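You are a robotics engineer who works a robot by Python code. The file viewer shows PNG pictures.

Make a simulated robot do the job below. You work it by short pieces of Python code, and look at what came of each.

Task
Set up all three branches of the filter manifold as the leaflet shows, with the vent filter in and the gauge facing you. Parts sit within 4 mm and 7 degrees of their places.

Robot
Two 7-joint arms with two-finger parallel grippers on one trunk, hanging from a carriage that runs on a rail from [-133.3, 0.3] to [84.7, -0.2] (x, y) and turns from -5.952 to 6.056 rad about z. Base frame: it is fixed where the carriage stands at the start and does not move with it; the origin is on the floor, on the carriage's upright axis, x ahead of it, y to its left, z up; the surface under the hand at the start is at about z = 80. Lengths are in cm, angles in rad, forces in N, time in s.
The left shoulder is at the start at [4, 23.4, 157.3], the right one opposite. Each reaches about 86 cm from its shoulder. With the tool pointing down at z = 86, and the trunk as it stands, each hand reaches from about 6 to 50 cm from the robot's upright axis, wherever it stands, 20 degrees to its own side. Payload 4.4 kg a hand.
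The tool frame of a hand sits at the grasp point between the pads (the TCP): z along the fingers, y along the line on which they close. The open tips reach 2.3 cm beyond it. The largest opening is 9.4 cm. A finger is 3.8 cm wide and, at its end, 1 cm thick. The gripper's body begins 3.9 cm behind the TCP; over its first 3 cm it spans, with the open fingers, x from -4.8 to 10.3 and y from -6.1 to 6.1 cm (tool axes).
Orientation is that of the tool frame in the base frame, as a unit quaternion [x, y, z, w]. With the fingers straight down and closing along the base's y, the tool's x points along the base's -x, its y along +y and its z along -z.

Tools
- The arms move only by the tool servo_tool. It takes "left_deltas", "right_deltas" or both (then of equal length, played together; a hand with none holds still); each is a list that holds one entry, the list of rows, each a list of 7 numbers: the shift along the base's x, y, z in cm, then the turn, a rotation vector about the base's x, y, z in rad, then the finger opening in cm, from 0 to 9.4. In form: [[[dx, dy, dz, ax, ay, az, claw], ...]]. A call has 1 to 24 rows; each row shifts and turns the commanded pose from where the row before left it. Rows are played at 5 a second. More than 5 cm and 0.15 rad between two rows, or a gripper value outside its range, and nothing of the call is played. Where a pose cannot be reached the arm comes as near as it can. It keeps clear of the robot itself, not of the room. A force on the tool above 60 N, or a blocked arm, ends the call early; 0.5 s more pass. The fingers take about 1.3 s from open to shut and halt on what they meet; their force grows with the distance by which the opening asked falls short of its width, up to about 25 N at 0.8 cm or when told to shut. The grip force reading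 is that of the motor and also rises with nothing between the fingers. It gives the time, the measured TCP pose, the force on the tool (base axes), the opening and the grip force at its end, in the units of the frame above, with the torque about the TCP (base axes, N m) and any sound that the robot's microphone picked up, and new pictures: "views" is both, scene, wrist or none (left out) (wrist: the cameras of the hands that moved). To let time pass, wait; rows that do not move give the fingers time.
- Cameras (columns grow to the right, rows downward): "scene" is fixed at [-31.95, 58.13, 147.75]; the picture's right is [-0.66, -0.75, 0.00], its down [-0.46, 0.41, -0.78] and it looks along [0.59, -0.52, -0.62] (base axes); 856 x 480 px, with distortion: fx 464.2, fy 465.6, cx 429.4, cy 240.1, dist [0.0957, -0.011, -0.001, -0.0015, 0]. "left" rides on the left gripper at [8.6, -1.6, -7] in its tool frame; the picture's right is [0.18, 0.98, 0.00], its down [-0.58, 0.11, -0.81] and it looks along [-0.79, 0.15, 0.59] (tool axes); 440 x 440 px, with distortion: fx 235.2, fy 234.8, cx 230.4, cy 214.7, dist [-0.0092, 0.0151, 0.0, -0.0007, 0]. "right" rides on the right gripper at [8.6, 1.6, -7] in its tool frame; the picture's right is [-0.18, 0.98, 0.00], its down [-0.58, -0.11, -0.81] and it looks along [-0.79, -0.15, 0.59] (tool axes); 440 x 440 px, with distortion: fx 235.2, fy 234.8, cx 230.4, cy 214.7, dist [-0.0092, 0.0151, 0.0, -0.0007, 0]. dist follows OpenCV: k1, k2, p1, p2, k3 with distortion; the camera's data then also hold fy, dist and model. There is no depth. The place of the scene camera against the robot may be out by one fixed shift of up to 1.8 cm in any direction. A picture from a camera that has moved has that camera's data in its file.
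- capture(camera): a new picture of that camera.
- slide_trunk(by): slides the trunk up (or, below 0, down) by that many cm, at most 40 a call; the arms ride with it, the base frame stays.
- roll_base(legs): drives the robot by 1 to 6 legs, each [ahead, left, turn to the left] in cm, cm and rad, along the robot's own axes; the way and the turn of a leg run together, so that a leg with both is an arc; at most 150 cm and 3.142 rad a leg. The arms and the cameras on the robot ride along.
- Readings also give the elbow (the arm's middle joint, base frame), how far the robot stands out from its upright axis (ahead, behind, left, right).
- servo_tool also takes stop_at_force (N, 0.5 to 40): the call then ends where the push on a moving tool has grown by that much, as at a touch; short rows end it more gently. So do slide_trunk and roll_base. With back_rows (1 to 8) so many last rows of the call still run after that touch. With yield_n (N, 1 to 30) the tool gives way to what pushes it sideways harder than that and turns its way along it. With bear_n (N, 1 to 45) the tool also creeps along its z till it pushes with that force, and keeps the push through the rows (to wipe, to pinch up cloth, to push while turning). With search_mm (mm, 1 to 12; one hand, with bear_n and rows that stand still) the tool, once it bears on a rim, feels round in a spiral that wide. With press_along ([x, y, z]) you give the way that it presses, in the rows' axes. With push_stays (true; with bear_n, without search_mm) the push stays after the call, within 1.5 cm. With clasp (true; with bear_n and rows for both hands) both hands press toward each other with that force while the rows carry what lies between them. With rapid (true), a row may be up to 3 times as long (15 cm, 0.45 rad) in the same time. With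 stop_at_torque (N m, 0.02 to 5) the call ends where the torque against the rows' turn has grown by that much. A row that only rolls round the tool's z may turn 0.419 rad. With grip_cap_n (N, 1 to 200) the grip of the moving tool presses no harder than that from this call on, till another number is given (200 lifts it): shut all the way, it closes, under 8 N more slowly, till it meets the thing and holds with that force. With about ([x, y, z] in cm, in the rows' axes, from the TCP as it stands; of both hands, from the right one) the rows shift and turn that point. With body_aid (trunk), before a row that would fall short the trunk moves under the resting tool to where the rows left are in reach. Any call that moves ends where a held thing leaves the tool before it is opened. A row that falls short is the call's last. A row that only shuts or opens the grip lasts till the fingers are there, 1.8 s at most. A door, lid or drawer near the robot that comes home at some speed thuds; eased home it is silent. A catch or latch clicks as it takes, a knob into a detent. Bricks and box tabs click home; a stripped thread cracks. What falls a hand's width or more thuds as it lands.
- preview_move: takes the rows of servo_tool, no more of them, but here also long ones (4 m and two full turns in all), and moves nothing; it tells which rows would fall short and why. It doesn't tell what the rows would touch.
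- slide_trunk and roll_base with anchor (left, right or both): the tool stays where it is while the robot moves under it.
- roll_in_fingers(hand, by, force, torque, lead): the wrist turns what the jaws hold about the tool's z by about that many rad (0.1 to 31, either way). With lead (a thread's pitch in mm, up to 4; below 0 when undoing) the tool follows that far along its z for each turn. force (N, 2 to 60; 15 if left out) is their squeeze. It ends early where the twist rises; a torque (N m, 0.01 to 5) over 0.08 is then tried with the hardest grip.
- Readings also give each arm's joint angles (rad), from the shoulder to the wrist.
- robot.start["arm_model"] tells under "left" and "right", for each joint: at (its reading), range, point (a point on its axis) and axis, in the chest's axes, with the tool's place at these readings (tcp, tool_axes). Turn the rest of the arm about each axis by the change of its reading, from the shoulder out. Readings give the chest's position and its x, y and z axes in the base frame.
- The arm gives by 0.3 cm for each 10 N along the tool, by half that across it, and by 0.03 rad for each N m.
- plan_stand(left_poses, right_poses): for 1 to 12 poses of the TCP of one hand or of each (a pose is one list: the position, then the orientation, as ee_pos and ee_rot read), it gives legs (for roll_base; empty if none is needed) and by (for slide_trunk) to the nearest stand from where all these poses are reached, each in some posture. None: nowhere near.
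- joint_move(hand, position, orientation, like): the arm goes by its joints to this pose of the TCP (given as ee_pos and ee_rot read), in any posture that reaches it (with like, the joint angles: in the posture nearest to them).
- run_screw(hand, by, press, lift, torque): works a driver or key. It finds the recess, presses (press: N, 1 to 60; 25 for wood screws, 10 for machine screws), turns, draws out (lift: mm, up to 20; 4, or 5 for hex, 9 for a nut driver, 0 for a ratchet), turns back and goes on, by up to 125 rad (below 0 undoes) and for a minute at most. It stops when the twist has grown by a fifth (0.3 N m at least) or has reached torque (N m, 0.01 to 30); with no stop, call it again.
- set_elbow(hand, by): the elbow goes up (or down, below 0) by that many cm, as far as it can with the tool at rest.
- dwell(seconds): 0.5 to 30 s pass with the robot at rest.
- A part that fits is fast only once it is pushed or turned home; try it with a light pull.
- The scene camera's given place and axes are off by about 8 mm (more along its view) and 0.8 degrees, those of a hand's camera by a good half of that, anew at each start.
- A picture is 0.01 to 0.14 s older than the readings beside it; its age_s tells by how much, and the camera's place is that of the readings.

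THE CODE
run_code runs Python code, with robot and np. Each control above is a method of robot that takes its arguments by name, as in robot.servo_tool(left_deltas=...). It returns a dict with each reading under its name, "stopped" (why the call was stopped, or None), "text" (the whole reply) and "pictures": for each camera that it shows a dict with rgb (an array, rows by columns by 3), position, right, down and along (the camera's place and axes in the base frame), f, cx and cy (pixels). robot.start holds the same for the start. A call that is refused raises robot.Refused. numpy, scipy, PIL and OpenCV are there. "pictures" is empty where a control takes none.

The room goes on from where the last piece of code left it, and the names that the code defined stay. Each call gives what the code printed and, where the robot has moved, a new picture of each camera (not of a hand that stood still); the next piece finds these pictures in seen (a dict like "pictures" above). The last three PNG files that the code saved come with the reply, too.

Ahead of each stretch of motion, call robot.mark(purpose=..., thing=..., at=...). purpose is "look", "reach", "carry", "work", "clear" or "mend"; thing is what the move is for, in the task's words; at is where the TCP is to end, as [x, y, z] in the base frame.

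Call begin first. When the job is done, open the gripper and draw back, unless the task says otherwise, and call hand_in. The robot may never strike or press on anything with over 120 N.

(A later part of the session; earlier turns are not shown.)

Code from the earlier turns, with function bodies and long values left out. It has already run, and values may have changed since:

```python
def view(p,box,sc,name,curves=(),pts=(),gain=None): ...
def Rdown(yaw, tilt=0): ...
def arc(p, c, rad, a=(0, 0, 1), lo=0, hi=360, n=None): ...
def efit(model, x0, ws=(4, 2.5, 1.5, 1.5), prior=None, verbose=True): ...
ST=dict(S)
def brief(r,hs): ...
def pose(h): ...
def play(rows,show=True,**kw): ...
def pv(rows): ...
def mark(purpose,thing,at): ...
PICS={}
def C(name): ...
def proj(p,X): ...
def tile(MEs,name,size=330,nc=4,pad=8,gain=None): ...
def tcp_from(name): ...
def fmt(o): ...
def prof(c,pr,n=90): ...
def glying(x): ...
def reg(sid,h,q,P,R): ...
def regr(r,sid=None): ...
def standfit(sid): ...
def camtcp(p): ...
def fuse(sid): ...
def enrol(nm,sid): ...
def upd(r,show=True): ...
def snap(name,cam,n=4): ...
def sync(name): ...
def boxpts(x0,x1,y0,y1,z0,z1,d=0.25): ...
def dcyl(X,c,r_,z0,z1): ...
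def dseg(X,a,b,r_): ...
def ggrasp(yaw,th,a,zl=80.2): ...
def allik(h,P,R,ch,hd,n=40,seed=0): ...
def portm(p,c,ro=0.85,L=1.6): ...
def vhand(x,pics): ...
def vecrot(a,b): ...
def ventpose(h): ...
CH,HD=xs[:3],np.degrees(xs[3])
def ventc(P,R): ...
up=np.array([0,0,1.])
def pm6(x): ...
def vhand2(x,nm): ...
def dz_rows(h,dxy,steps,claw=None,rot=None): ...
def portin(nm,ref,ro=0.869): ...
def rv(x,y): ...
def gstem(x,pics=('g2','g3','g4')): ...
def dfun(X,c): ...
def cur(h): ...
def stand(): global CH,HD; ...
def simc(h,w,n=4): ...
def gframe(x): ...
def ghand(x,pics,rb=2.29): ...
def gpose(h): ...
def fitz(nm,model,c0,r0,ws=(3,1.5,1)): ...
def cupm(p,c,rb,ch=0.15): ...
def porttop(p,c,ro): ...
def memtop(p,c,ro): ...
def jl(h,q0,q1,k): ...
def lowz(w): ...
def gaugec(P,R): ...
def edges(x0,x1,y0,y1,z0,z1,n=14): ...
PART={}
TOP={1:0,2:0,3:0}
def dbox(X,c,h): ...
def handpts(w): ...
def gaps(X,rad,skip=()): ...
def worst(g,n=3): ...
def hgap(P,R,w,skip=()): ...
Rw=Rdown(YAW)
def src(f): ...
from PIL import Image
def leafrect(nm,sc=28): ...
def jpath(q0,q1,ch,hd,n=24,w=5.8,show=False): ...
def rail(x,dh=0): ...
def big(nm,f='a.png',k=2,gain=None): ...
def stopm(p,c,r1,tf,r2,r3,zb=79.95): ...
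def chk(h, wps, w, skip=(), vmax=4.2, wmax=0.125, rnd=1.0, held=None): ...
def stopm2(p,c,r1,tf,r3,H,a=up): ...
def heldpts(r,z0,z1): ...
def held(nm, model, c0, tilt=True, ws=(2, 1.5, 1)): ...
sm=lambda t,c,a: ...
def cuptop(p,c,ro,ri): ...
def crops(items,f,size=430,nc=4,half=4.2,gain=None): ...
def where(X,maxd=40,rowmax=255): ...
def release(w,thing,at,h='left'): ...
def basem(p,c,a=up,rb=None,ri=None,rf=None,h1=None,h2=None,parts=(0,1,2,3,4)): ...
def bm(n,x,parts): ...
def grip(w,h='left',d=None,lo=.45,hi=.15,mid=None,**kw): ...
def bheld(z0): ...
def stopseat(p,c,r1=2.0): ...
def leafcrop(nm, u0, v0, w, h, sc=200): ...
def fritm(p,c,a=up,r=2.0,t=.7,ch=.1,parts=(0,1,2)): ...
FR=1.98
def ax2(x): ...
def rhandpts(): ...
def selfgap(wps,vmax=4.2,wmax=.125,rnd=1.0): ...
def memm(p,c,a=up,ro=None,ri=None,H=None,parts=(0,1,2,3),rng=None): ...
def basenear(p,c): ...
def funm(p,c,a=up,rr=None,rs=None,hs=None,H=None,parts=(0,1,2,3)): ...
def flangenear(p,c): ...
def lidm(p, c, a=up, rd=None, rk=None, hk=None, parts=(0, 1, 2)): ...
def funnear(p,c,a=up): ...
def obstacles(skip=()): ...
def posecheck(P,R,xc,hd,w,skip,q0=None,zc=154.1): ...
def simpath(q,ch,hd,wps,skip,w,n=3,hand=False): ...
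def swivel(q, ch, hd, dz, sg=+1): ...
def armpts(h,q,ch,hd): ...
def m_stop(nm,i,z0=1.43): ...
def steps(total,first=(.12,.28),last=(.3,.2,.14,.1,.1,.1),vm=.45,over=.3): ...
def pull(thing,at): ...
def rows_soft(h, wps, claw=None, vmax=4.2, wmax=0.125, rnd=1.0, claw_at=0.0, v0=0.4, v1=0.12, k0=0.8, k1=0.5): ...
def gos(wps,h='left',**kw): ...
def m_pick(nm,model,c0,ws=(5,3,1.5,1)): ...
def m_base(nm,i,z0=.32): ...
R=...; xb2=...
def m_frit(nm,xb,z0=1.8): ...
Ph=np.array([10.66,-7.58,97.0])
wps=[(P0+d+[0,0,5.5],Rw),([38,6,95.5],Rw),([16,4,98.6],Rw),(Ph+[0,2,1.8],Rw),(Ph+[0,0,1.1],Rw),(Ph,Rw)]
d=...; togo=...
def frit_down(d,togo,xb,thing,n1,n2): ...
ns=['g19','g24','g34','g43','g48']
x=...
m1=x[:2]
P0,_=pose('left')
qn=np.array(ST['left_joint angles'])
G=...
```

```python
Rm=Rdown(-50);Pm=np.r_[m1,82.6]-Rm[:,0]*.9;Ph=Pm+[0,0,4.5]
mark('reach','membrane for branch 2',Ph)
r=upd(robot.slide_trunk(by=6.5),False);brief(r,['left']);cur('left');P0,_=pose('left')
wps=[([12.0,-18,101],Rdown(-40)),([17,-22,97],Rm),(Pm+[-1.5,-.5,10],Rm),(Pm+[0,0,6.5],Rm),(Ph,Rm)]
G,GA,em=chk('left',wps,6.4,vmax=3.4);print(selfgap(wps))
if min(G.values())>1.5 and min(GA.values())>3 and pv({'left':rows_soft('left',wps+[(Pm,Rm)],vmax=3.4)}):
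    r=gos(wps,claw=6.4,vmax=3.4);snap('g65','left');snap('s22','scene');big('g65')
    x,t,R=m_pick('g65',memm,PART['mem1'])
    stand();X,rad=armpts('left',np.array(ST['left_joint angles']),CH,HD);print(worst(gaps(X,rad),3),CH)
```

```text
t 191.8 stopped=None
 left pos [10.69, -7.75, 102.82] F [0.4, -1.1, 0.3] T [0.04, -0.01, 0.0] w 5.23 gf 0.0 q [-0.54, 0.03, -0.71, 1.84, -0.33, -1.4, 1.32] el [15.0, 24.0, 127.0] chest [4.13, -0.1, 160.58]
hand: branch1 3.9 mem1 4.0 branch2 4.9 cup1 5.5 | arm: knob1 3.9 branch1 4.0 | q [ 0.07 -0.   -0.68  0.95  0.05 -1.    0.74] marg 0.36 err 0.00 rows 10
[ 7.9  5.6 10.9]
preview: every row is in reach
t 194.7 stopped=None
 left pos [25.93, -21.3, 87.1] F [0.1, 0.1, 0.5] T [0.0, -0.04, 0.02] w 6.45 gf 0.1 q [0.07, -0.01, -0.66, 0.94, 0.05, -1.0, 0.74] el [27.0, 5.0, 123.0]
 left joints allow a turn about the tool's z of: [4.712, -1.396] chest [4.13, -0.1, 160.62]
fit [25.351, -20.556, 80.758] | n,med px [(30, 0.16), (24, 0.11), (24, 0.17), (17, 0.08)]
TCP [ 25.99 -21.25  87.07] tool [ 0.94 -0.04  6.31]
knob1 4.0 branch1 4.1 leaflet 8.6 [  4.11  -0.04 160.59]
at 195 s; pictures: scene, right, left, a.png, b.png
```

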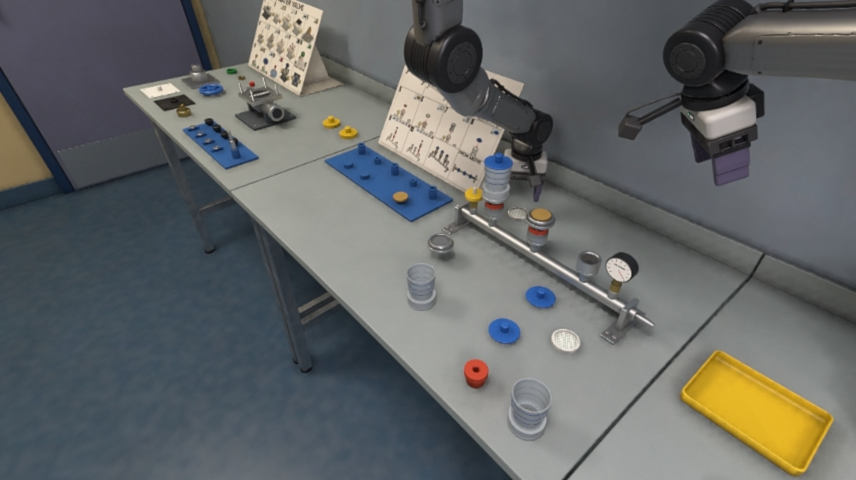

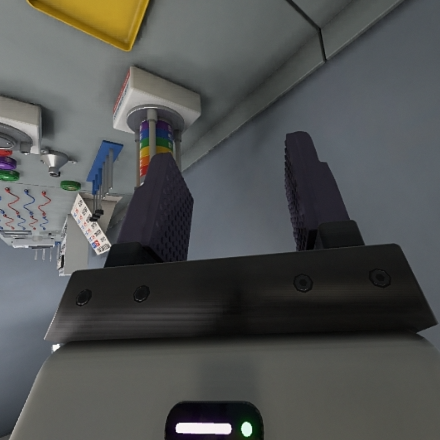

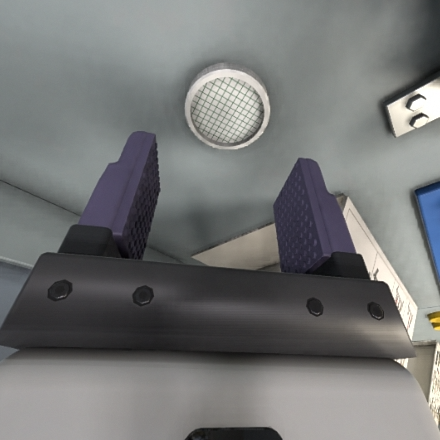

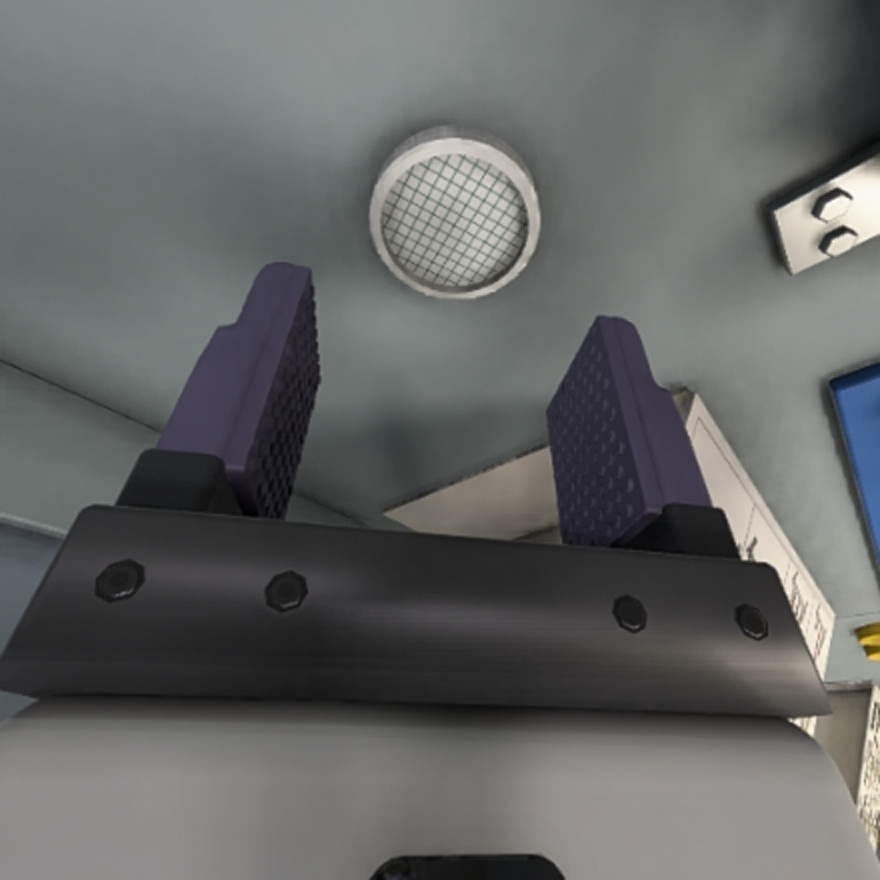

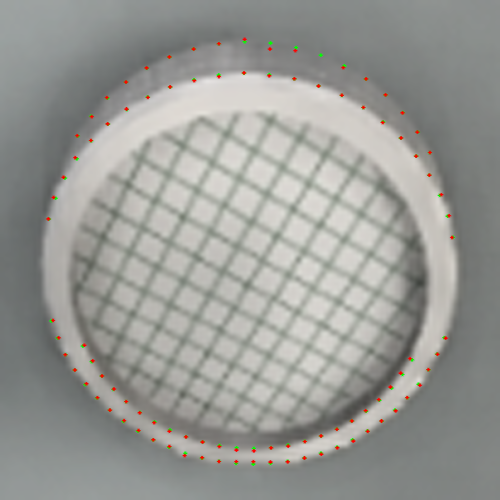

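```python
sync('g65');P0,_=pose('left');Pm=P0+R@[0,-.04,4.5];wps=[(Pm,Rm)]
G,GA,em=chk('left',wps,6.4,skip=('mem1',),vmax=1.2)
mark('reach','membrane for branch 2',Pm);r=gos(wps,vmax=1.2,stop_at_force=4)
snap('g66','left');snap('s23','scene');x,t,R=m_pick('g66',memm,PART['mem1'])
stand();X,rad=armpts('left',np.array(ST['left_joint angles']),CH,HD);print(worst(gaps(X,rad),3),CH)
Image.fromarray(np.hstack([view(PICS[n],(440,70,570,230),5,None) for n in('s22','s23')])).save('a.png')
```

```text
hand: branch1 4.0 cup1 4.9 leaflet 5.3 branch2 5.7 | arm: branch1 2.7 knob1 3.1 | q [ 0.2  -0.11 -0.66  0.52  0.06 -0.75  0.72] marg 0.29 err 0.00 rows 4
t 197.2 stopped=None
 left pos [25.79, -21.24, 82.64] F [0.4, -0.8, 0.2] T [0.03, 0.01, 0.03] w 6.45 gf 0.1 q [0.19, -0.11, -0.66, 0.53, 0.05, -0.75, 0.72] el [26.0, -1.0, 125.0]
 left joints allow a turn about the tool's z of: [4.189, -1.222] chest [4.13, -0.1, 160.62]
fit [25.392, -20.583, 80.829] | n,med px [(27, 0.19), (24, 0.1), (24, 0.3), (16, 0.08)]
TCP [ 25.91 -21.24  82.64] tool [0.84 0.02 1.81]
branch1 2.7 knob1 3.2 leaflet 7.4 [  4.08  -0.05 160.6 ]
at 197 s; pictures: scene, left, b.png, a.png
```

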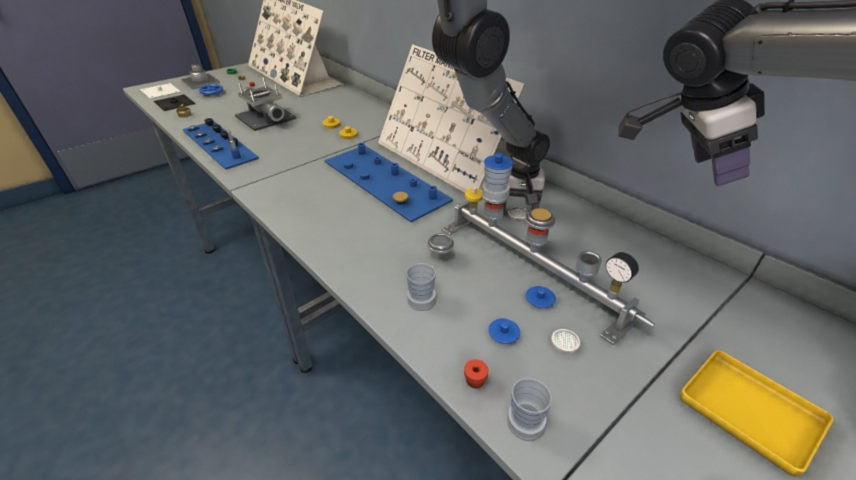

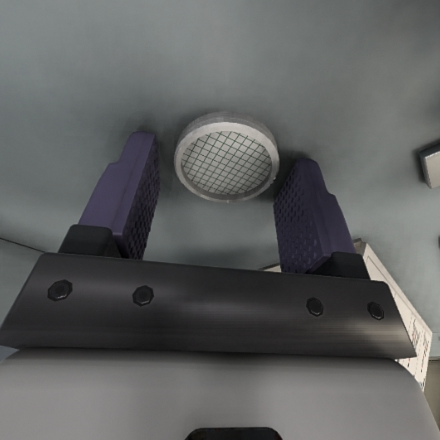

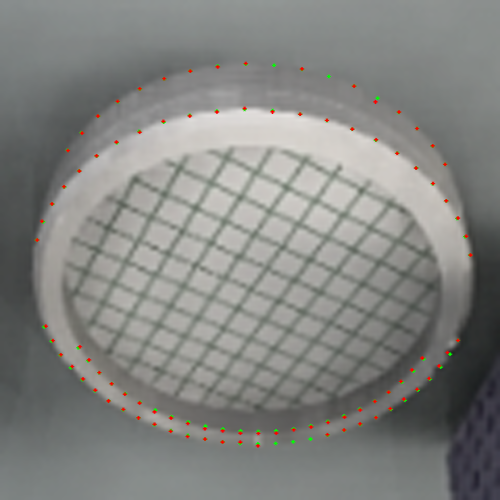

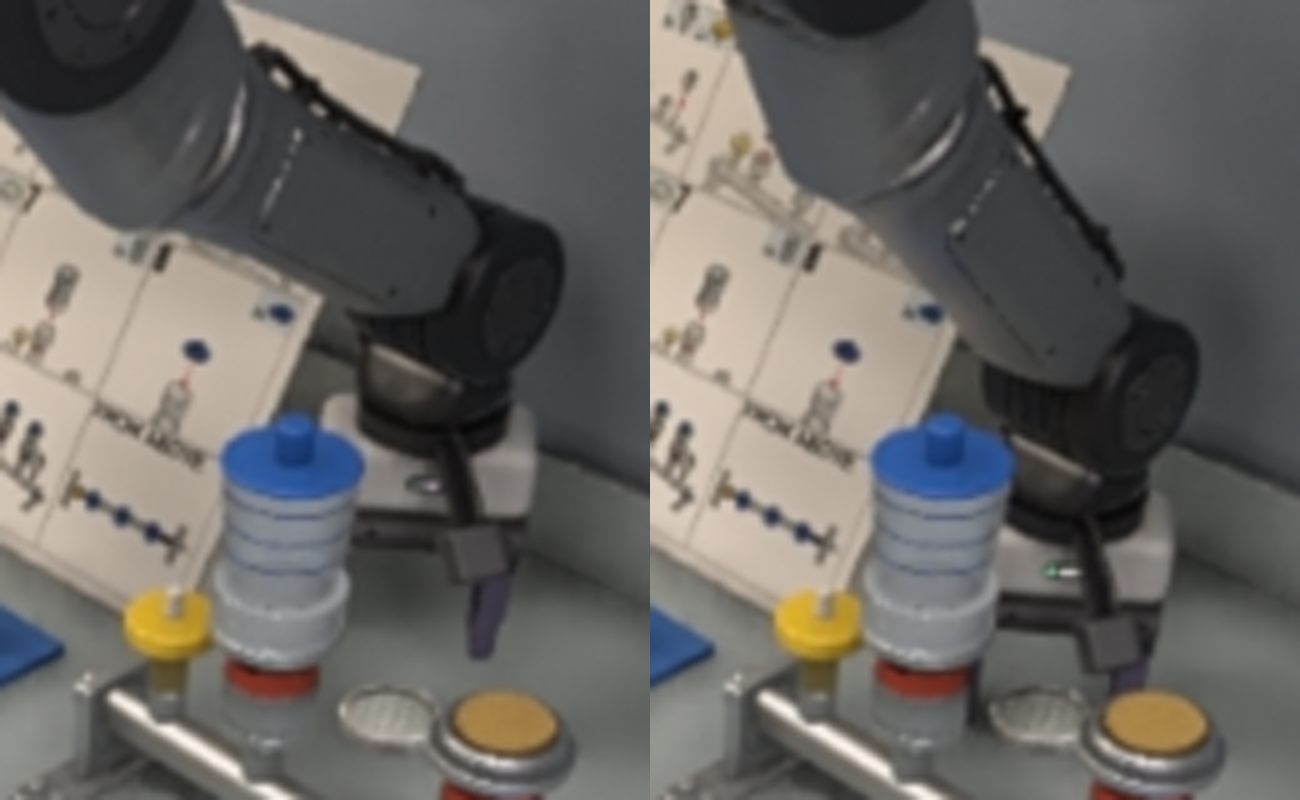

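```python
def m_mem(nm,xb,c0):
    p=C(nm);P,R=tcp_from(nm);cM,aM,M1,E1=held(nm,lambda t,c,a:memm(t,c,a,parts=(0,2,3)),c0,ws=(2,1.5,1))
    x,M,E=efit(lambda x:basenear(p,x[:3]),xb,ws=(3,2,1.5,1),prior=lambda x:[(x[2]-93.98)/.03])
    bot=P+R@(cM-aM*.8);d=x[:2]-bot[:2];togo=bot[2]-x[2];print('TCP',P,'ring bottom',bot,'d',d,'tilt',np.degrees(R@aM)[:2],'to go %.2f'%togo);tile([(M1,E1),(M,E)],'b.png',size=600,pad=14,gain=.8);return d,togo
sync('g66');P0,_=pose('left');Ph=np.array([10.64,-7.58,97.4])-Rm[:,0]*.85
wps=[(P0+[0,0,7],Rm),([18,-21.5,96],Rm),([12,-16,99],Rm),(Ph+[0,-1.5,1.6],Rm),(Ph+[0,0,1.0],Rm),(Ph,Rm)]
G,GA,em=chk('left',wps,4.9,skip=('mem1',),held=heldpts(2.46,1.8,2.6)+[.85,0,0],vmax=3.4);print(selfgap(wps))
if pv({'left':rows_soft('left',wps,vmax=3.4)}) and min(G.values())>.35 and min(GA.values())>2.4:
    mark('reach','membrane for branch 2',P0)
    if grip(4.9,grip_cap_n=12):
        snap('g67','left');PART.pop('mem1')
        cM,aM,M1,E1=held('g67',lambda t,c,a:memm(t,c,a),[.84,0,1.81],ws=(3,2,1.2,1))
        if abs(aM[0])<.04 and cM[2]<2.0:
            mark('carry','membrane for branch 2',Ph);cur('left');r=gos(wps,vmax=3.4)
            snap('g68','left');big('g68');d,togo=m_mem('g68',[10.67,-7.6,93.98],cM)
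```

```text
hand: branch2 0.5 branch1 2.8 cup2 4.3 cup1 4.8 | arm: branch1 2.6 knob1 3.1 | q [-0.39  0.1  -0.83  1.64 -0.23 -1.3   0.96] marg 0.30 err 0.00 rows 10
[ 8.9  9.9 13.8]
preview: every row is in reach
t 198.9 stopped=None
 left pos [25.79, -21.22, 82.64] F [0.8, -0.4, 0.2] T [0.01, -0.01, 0.0] w 4.9 gf 12.0 q [0.19, -0.11, -0.66, 0.53, 0.05, -0.75, 0.72] el [26.0, -1.0, 125.0]
 left_mean force: [-0.12, 0.19, 0.13]
 right_mean force: [0.1, 0.02, -0.1]
 left joints allow a turn about the tool's z of: [4.189, -1.222] chest [4.13, -0.1, 160.62]
grip ok True
fit [0.82, 0.002, 1.819, 0.004, -0.001] | n,med px [(19, 0.16), (20, 0.12), (24, 0.27), (14, 0.09)]
t 202.2 stopped=None
 left pos [11.1, -8.16, 97.36] F [-0.2, -0.5, -0.1] T [0.02, 0.03, 0.04] w 4.9 gf 11.8 q [-0.39, 0.11, -0.83, 1.64, -0.22, -1.3, 0.97] el [20.0, 21.0, 125.0]
 left joints allow a turn about the tool's z of: [5.411, -1.047] chest [4.06, -0.07, 160.56]
fit [0.797, 0.006, 1.875, 0.017, -0.001] | n,med px [(19, 0.29), (24, 0.25), (18, 0.12)]
fit [10.644, -7.695, 93.991] | n,med px [(18, 0.12), (20, 0.13), (14, 0.27)]
TCP [11.06 -8.2  97.33] ring bottom [10.56 -7.6  94.66] d [ 0.08 -0.09] tilt [-0.62  0.84] to go 0.67
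at 202 s; pictures: scene, left, a.png, b.png
```

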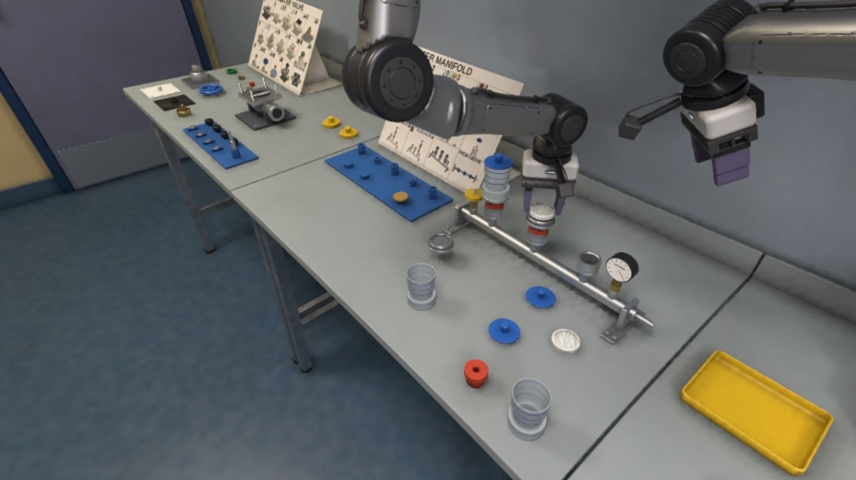

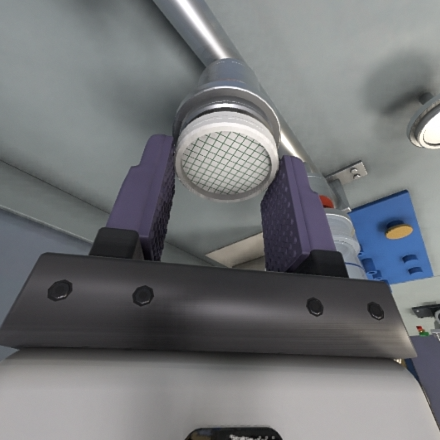

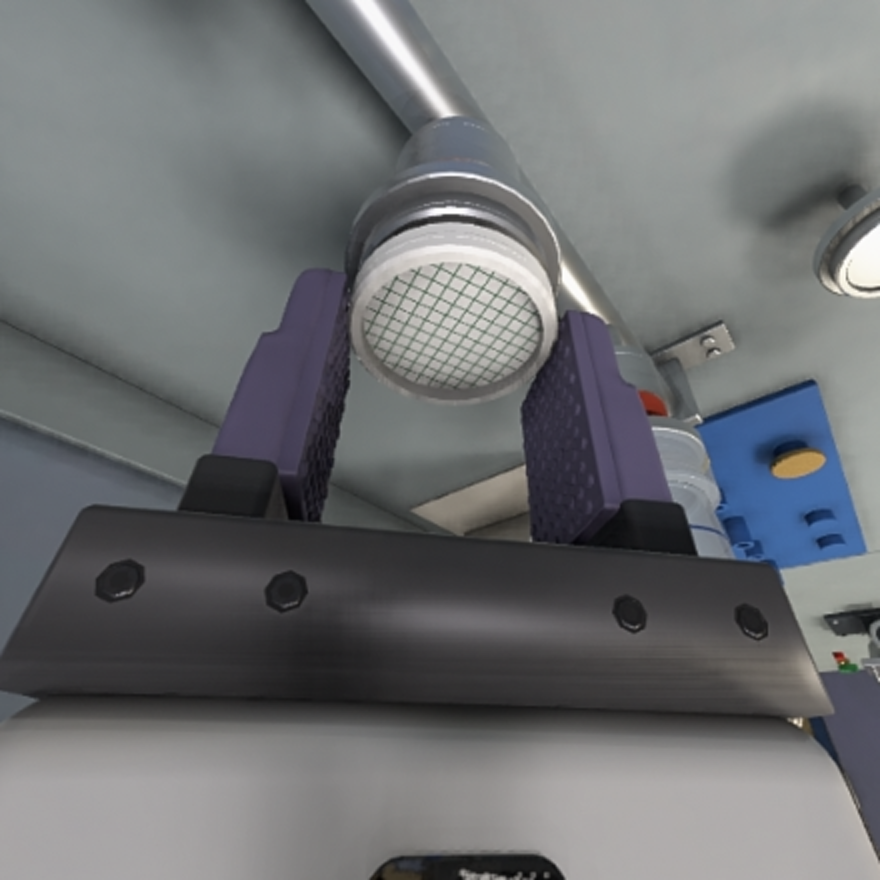

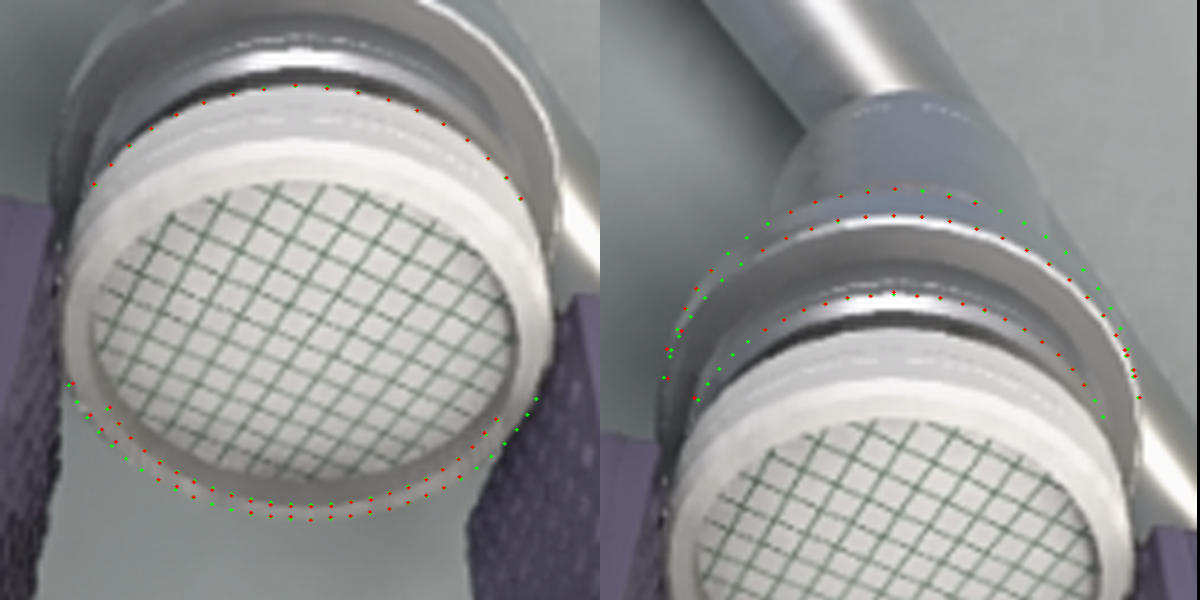

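```python
def mem_down(d,togo,xb,thing,n1,c0):
    P,_=pose('left');mark('carry',thing,P+[d[0],d[1],-togo])
    r=play(dz_rows('left',d,steps(togo,first=(.08,.16,.16),last=(.1,.08,.08,.08,.08),over=.25)),stop_at_force=3)
    snap(n1,'left');p=C(n1);P,R=tcp_from(n1)
    cM,aM,M1,E1=held(n1,lambda t,c,a:memm(t,c,a,parts=(0,2,3)),c0,ws=(2,1.5,1))
    x,M,E=efit(lambda x:basenear(p,x[:3])[1:],xb,ws=(2,1.5,1),prior=lambda x:[(x[2]-93.98)/.04]);print('base in tool',R.T@(x-P),'ring bottom',cM-aM*.8)
    snap('s_'+n1,'scene');q=C('s_'+n1);uv=proj(q,xb)
    Image.fromarray(np.hstack([view(p,(162,78,292,208),6,None),view(q,(round(uv[0])-26,round(uv[1])-26,round(uv[0])+26,round(uv[1])+26),15,None)])).save('a.png')
mem_down((.10,-.11),togo,[10.66,-7.64,93.98],'membrane for branch 2','g69',[.82,0,1.83])
```

```text
t 204.6 stopped=stopped in row 9 (left hand): the force on the tool changed by as much as was asked; the commanded pose now lies on the row's line, as far along as the tool got
 left pos [11.22, -8.3, 96.58] F [-0.1, -0.3, 0.3] T [0.03, -0.03, 0.01] w 4.9 gf 11.9 q [-0.38, 0.1, -0.83, 1.61, -0.22, -1.28, 0.97] el [20.0, 21.0, 125.0]
 left joints allow a turn about the tool's z of: [5.411, -1.047]
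 stopped in row 9 (left hand): the force on the tool changed by as much as was asked; the commanded pose now lies on the row's line, as far along as the tool got chest [4.07, -0.08, 160.55]
fit [0.806, 0.007, 1.859, 0.013, 0.001] | n,med px [(19, 0.24), (24, 0.23), (17, 0.12)]
fit [10.653, -7.671, 94.064] | n,med px [(19, 0.1), (19, 0.09)]
base in tool [ 0.85 -0.05  2.55] ring bottom [0.8  0.01 2.66]
at 205 s; pictures: scene, left, a.png
```

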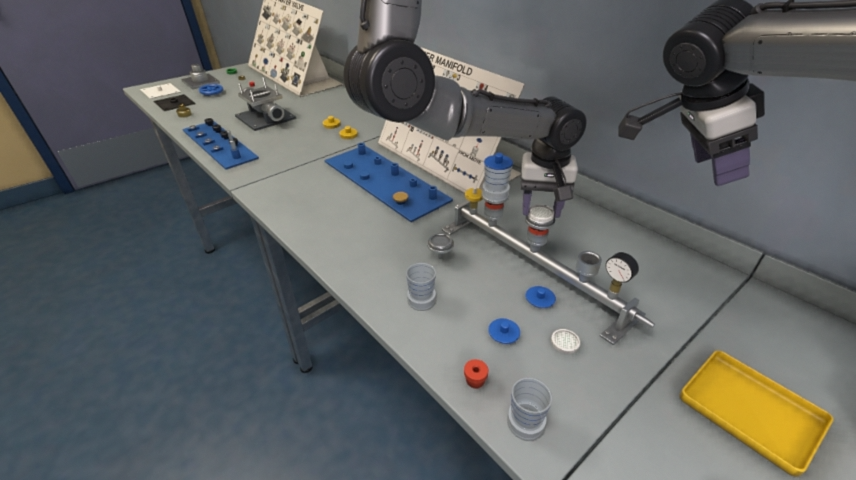

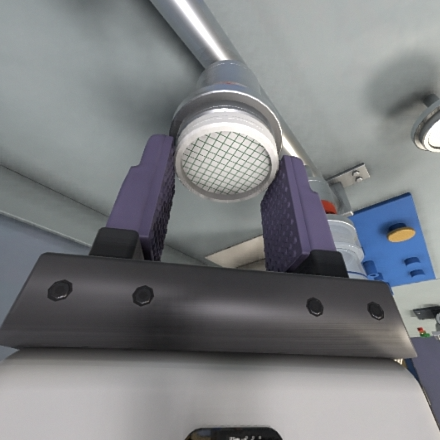

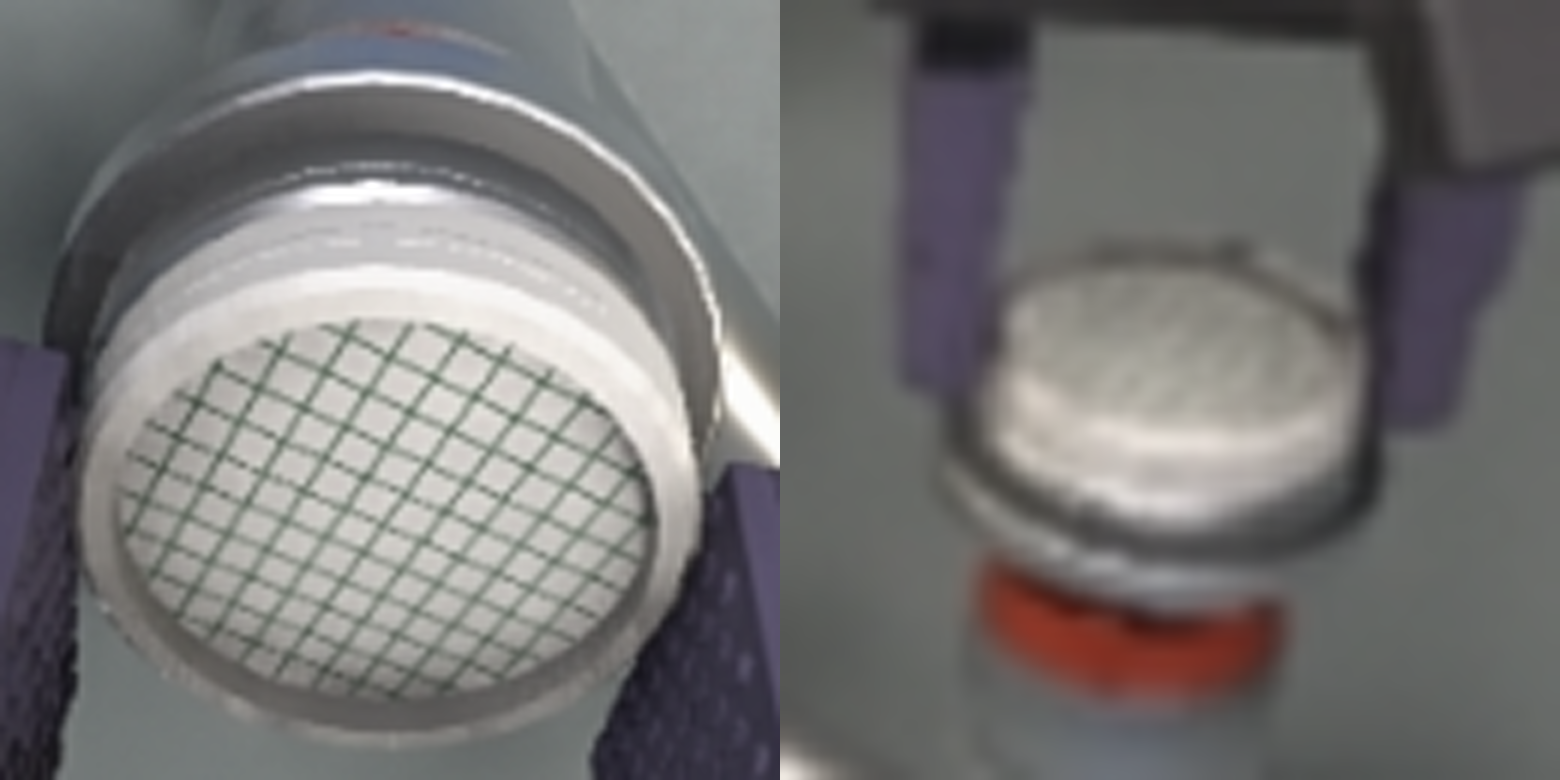

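```python
TOP[2]=94.8
for k,ns in(('fun2',['s23','g14']),('fun3',['s23'])):
    x,M,E=efit(lambda x:sum([funm(C(n),np.r_[x[:2],87.42],parts=(0,1,2)) for n in ns],[]),PART[k][:2],ws=(2,1.5,1));print(k,x,PART[k]);PART[k]=np.r_[x,87.42]
cur('left');P0,_=pose('left');Pg=np.r_[PART['fun2'][:2],87.6]
wps=[(P0+[0,0,3.5],Rm),([12.5,2,99],Rm),(Pg+[-1,-2,8],Rm),(Pg+[0,0,5],Rm),(Pg,Rm)]
G,GA,em=chk('left',wps,8.0,skip=('branch2',));G2,_,_=chk('left',wps,6.2,skip=('fun2',));print(selfgap(wps))
if pv({'left':rows_soft('left',wps)}) and min(G.values())>.8:
    release(6.2,'membrane for branch 2',P0);snap('g70','left')
    mark('reach','funnel for branch 2',Pg);r=gos(wps,claw=8.0,claw_at=.1)
    snap('g71','left');big('g71');x,t,R=m_pick('g71',lambda p,c:funm(p,c,parts=(0,1,2)),PART['fun2'])
```

```text
fit [19.266, 16.47] | n,med px [(23, 0.37), (21, 0.32), (30, 0.22), (15, 0.43), (15, 0.35), (20, 0.24)]
fun2 [19.27 16.47] [19.22 16.44 87.34]
fit [-11.42, 21.387] | n,med px [(24, 0.09), (12, 1.27), (30, 0.09)]
fun3 [-11.42  21.39] [-11.42  21.37  87.34]
hand: fun2 1.0 branch1 2.7 cup2 4.2 knob1 4.9 | arm: branch1 9.3 knob1 9.5 | q [-0.61  0.45 -0.76  1.41 -0.21 -0.69  1.11] marg 0.45 err 0.00 rows 9
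hand: branch2 0.0 branch1 2.7 cup2 3.9 knob1 4.9 | arm: branch1 9.3 knob1 9.5 | q [-0.61  0.45 -0.76  1.41 -0.21 -0.69  1.11] marg 0.45 err 0.00 rows 9
[ 8.2  9.5 13.2]
preview: every row is in reach
t 208.0 stopped=None
 left pos [19.42, 16.44, 87.65] F [-0.1, 0.5, 0.2] T [0.0, -0.03, -0.02] w 7.96 gf 0.2 q [-0.61, 0.45, -0.76, 1.41, -0.22, -0.7, 1.12] el [27.0, 33.0, 131.0]
 left joints allow a turn about the tool's z of: [5.585, -2.269] chest [4.07, -0.08, 160.53]
fit [19.234, 16.513, 87.41] | n,med px [(24, 0.27), (24, 0.21), (30, 0.15)]
TCP [19.38 16.55 87.62] tool [ 0.07 -0.14  0.21]
at 208 s; pictures: scene, left, a.png, b.png
```

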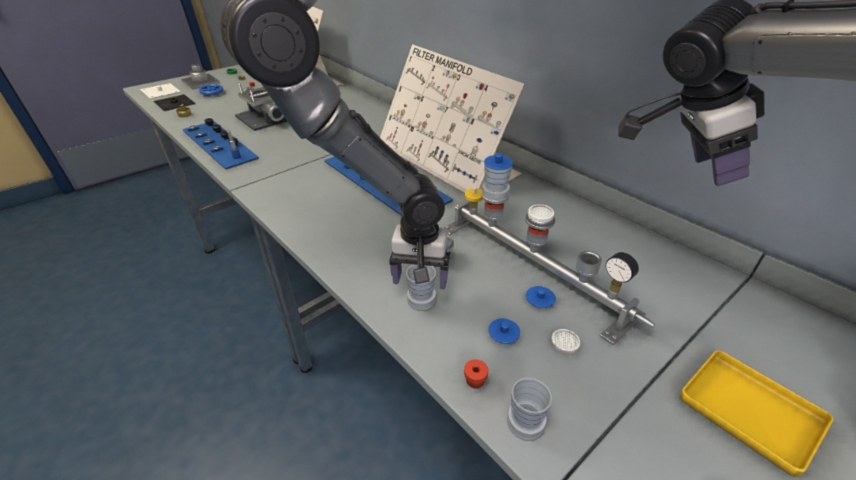

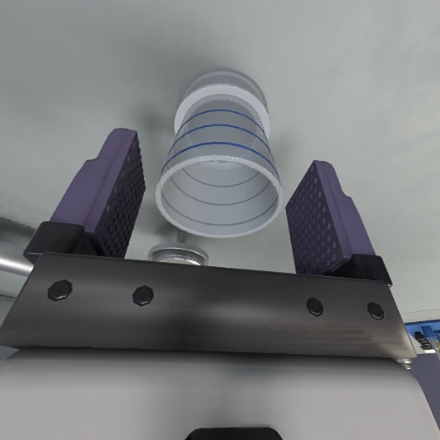

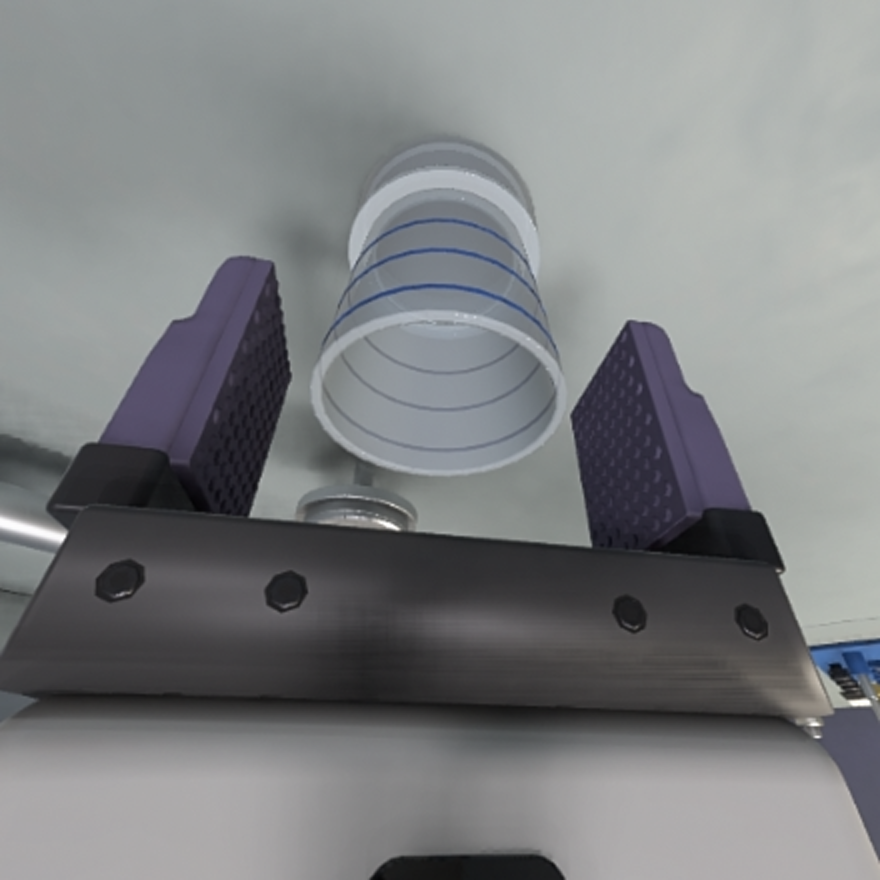

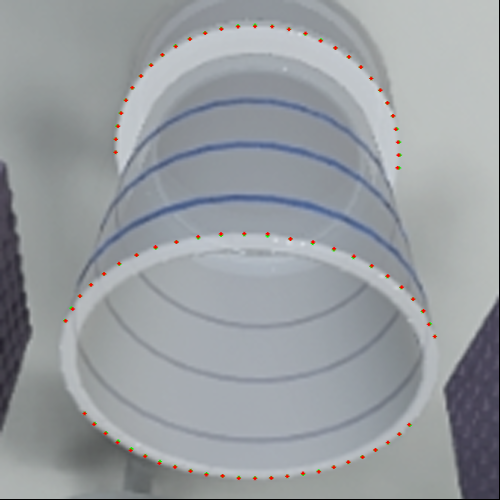

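```python
def m_fun(nm,xb,c0):
    p=C(nm);P,R=tcp_from(nm);cU,aU,M1,E1=held(nm,lambda t,c,a:funm(t,c,a,parts=(0,1,2)),c0,ws=(2,1.5,1))
    x,M,E=efit(lambda x:flangenear(p,x[:3]),xb,ws=(3,2,1.5,1),prior=lambda x:[(x[2]-93.98)/.03])
    bot=P+R@(cU-aU*7.4);d=x[:2]-bot[:2];togo=bot[2]-93.25;print('TCP',P,'skirt bottom',bot,'d',d,'tilt',np.degrees(R@aU)[:2],'to go %.2f'%togo)
    Image.fromarray(np.hstack([view(p,(175,35,285,135),7,None),view(p,(175,35,285,135),7,None,[np.vstack([m[1][0] for m in M]),arc(p,x,2.46,up,-60,60)[0],arc(p,bot,2.85,up,-90,90)[0]],np.vstack([e[0][e[2]] for e in E]))])).save('b.png');return d,togo
sync('g71');P0,_=pose('left');d=R@[0,-.13,0];Ph=np.array([10.66,-7.64,103.05])-Rm[:,0]*.07
wps=[(P0+d+[0,0,5],Rm),([13,4,104],Rm),(Ph+[0,2.5,1.8],Rm),(Ph+[0,0,1.1],Rm),(Ph,Rm)]
G,GA,em=chk('left',wps,5.75,skip=('fun2',),held=heldpts(2.9,.2,7.7));print(selfgap(wps))
if pv({'left':rows_soft('left',wps)}) and min(G.values())>.35:
    mark('reach','funnel for branch 2',P0+d)
    if grip(5.75,d=d,grip_cap_n=200):
        snap('g72','left');PART.pop('fun2')
        cU,aU,M1,E1=held('g72',lambda t,c,a:funm(t,c,a,parts=(0,1,2)),[.07,0,.21],ws=(3,2,1.2,1))
        if abs(aU[0])<.03:
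            mark('carry','funnel for branch 2',Ph);cur('left');r=gos(wps)
            snap('g73','left');big('g73');d,togo=m_fun('g73',[10.66,-7.64,93.98],cU)
```

```text
hand: branch2 0.5 branch1 4.9 cup2 4.9 base3 6.6 | arm: knob1 14.8 branch1 15.1 | q [-0.45  0.13 -0.85  1.85 -0.25 -1.46  0.95] marg 0.46 err 0.00 rows 9
[ 7.8  5.3 10.1]
preview: every row is in reach
t 209.5 stopped=None
 left pos [19.29, 16.44, 87.56] F [0.5, 1.0, -0.4] T [0.01, 0.04, -0.01] w 5.64 gf 25.0 q [-0.61, 0.45, -0.76, 1.41, -0.22, -0.7, 1.12] el [27.0, 33.0, 131.0]
 left joints allow a turn about the tool's z of: [5.585, -2.269] chest [4.07, -0.08, 160.53]
grip ok True
fit [0.105, 0.004, 0.218, 0.004, 0.007] | n,med px [(16, 0.08), (20, 0.22), (30, 0.18)]
t 212.4 stopped=None
 left pos [10.6, -7.7, 103.02] F [-0.2, 0.6, -0.5] T [0.01, 0.0, 0.01] w 5.64 gf 24.7 q [-0.45, 0.12, -0.84, 1.84, -0.25, -1.46, 0.94] el [19.0, 23.0, 126.0]
 left joints allow a turn about the tool's z of: [5.585, -1.047] chest [4.07, -0.07, 160.53]
fit [0.116, 0.005, 0.203, 0.004, 0.006] | n,med px [(16, 0.12), (20, 0.18), (30, 0.12)]
fit [10.642, -7.593, 93.983] | n,med px [(25, 0.15), (15, 0.28)]
TCP [ 10.59  -7.74 102.99] skirt bottom [10.44 -7.67 95.39] d [0.2  0.08] tilt [0.59 0.24] to go 2.14
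at 212 s; pictures: scene, left, a.png, b.png
```

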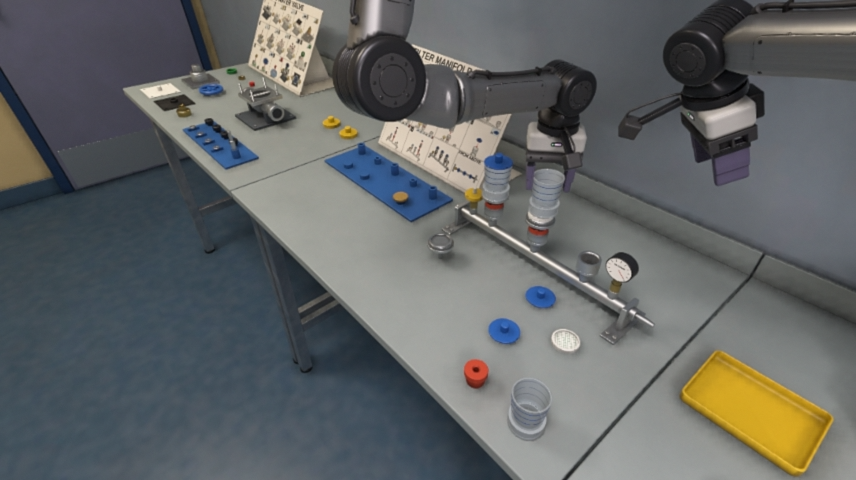

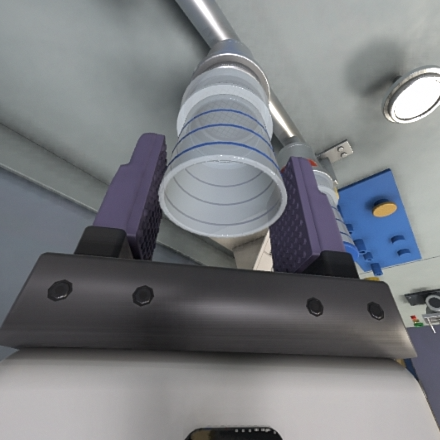

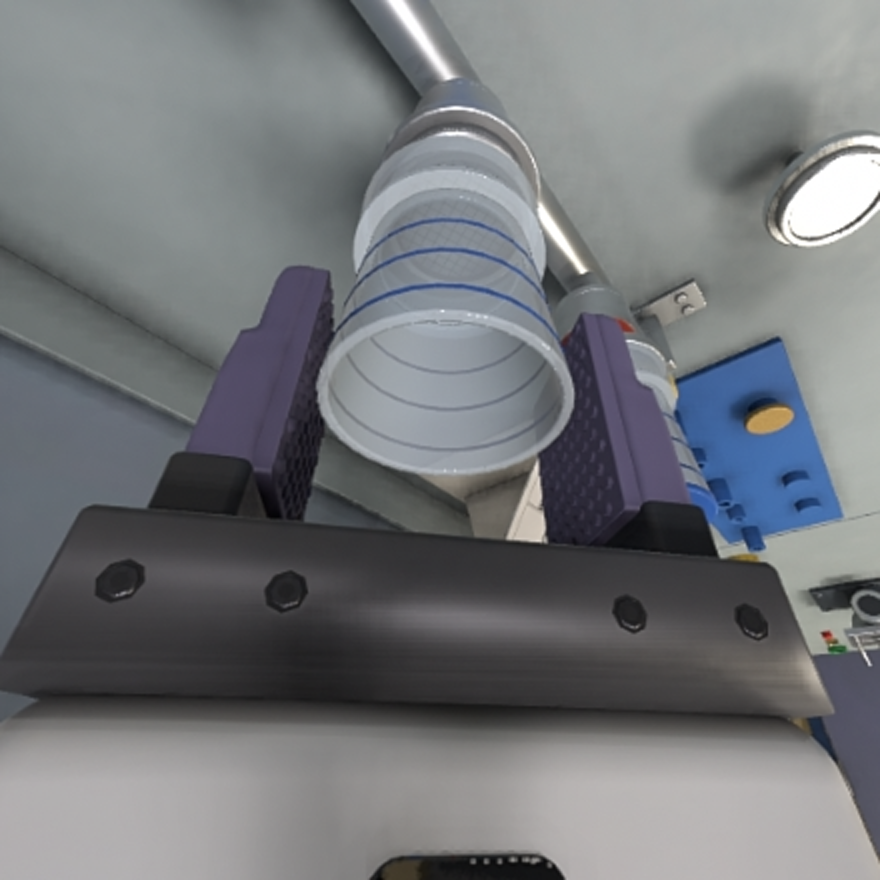

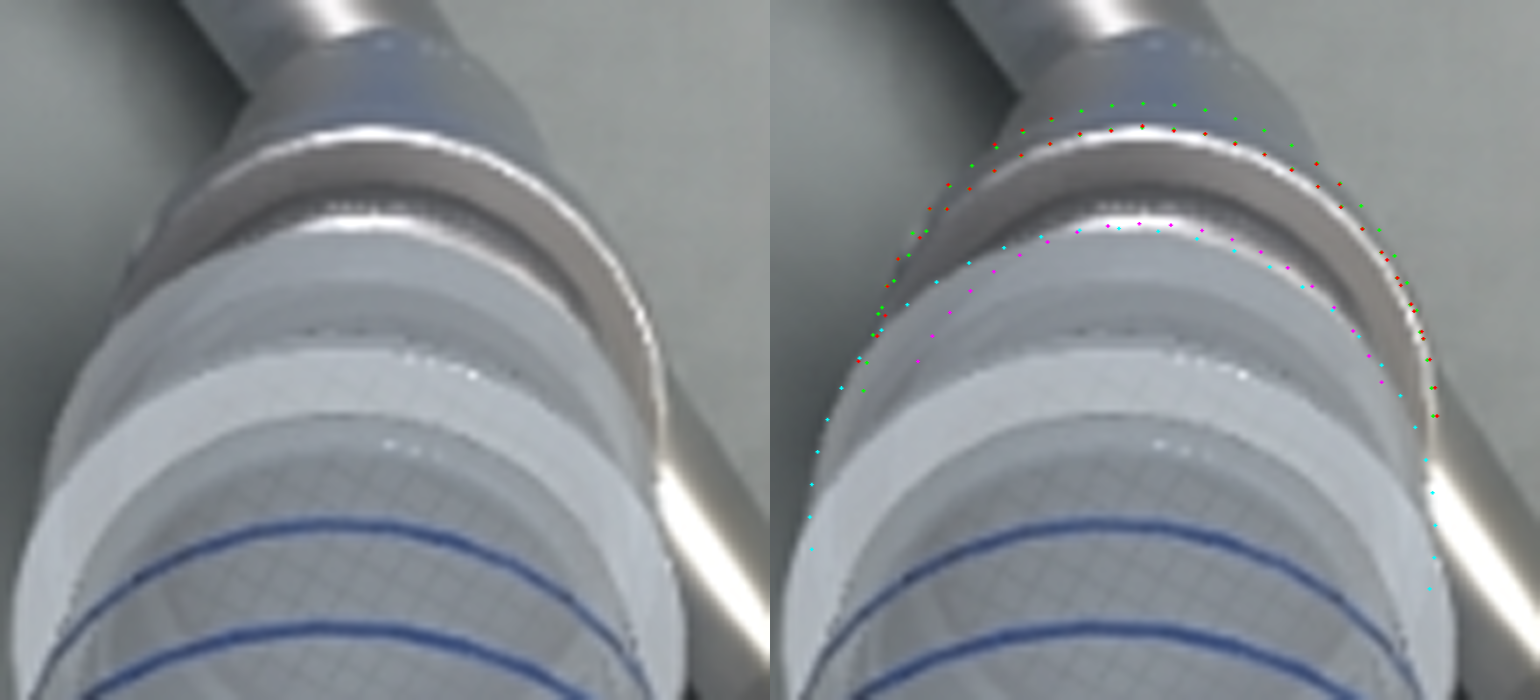

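```python
def fun_down(d,togo,xb,thing,n1,c0):
    P,_=pose('left');mark('carry',thing,P+[d[0],d[1],-togo])
    r=play(dz_rows('left',d,steps(togo,first=(.08,.22,.22),last=(.2,.15,.12,.1,.1,.1,.1),vm=.26,over=.4)),stop_at_force=7)
    snap(n1,'left');p=C(n1);P,R=tcp_from(n1)
    cU,aU,M1,E1=held(n1,lambda t,c,a:funm(t,c,a,parts=(0,1,2)),c0,ws=(2,1.5,1));print('skirt bottom',P+R@(cU-aU*7.4),np.degrees(R@aU)[:2])
    snap('s_'+n1,'scene');q=C('s_'+n1);uv=proj(q,np.array(xb)+[0,0,.5])
    Image.fromarray(np.hstack([view(p,(162,45,292,175),6,None),view(q,(round(uv[0])-26,round(uv[1])-26,round(uv[0])+26,round(uv[1])+26),15,None)])).save('a.png');return r
r=fun_down((.2,.09),togo,[10.66,-7.6,93.98],'funnel for branch 2','g74',cU)
```

```text
t 216.0 stopped=stopped in row 15 (left hand): the force on the tool changed by as much as was asked; the commanded pose now lies on the row's line, as far along as the tool got
 left pos [10.81, -7.7, 100.9] F [0.2, 0.9, 1.1] T [0.0, -0.04, 0.0] w 5.64 gf 24.7 q [-0.44, 0.12, -0.83, 1.77, -0.24, -1.4, 0.95] el [19.0, 22.0, 126.0]
 left joints allow a turn about the tool's z of: [5.585, -1.047]
 heard: snap
 stopped in row 15 (left hand): the force on the tool changed by as much as was asked; the commanded pose now lies on the row's line, as far along as the tool got chest [4.07, -0.07, 160.52]
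fit [0.103, 0.005, 0.221, 0.003, 0.006] | n,med px [(16, 0.13), (20, 0.23), (27, 0.15)]
skirt bottom [10.73 -7.62 93.26] [0.54 0.17]
at 216 s; pictures: scene, left, a.png
```

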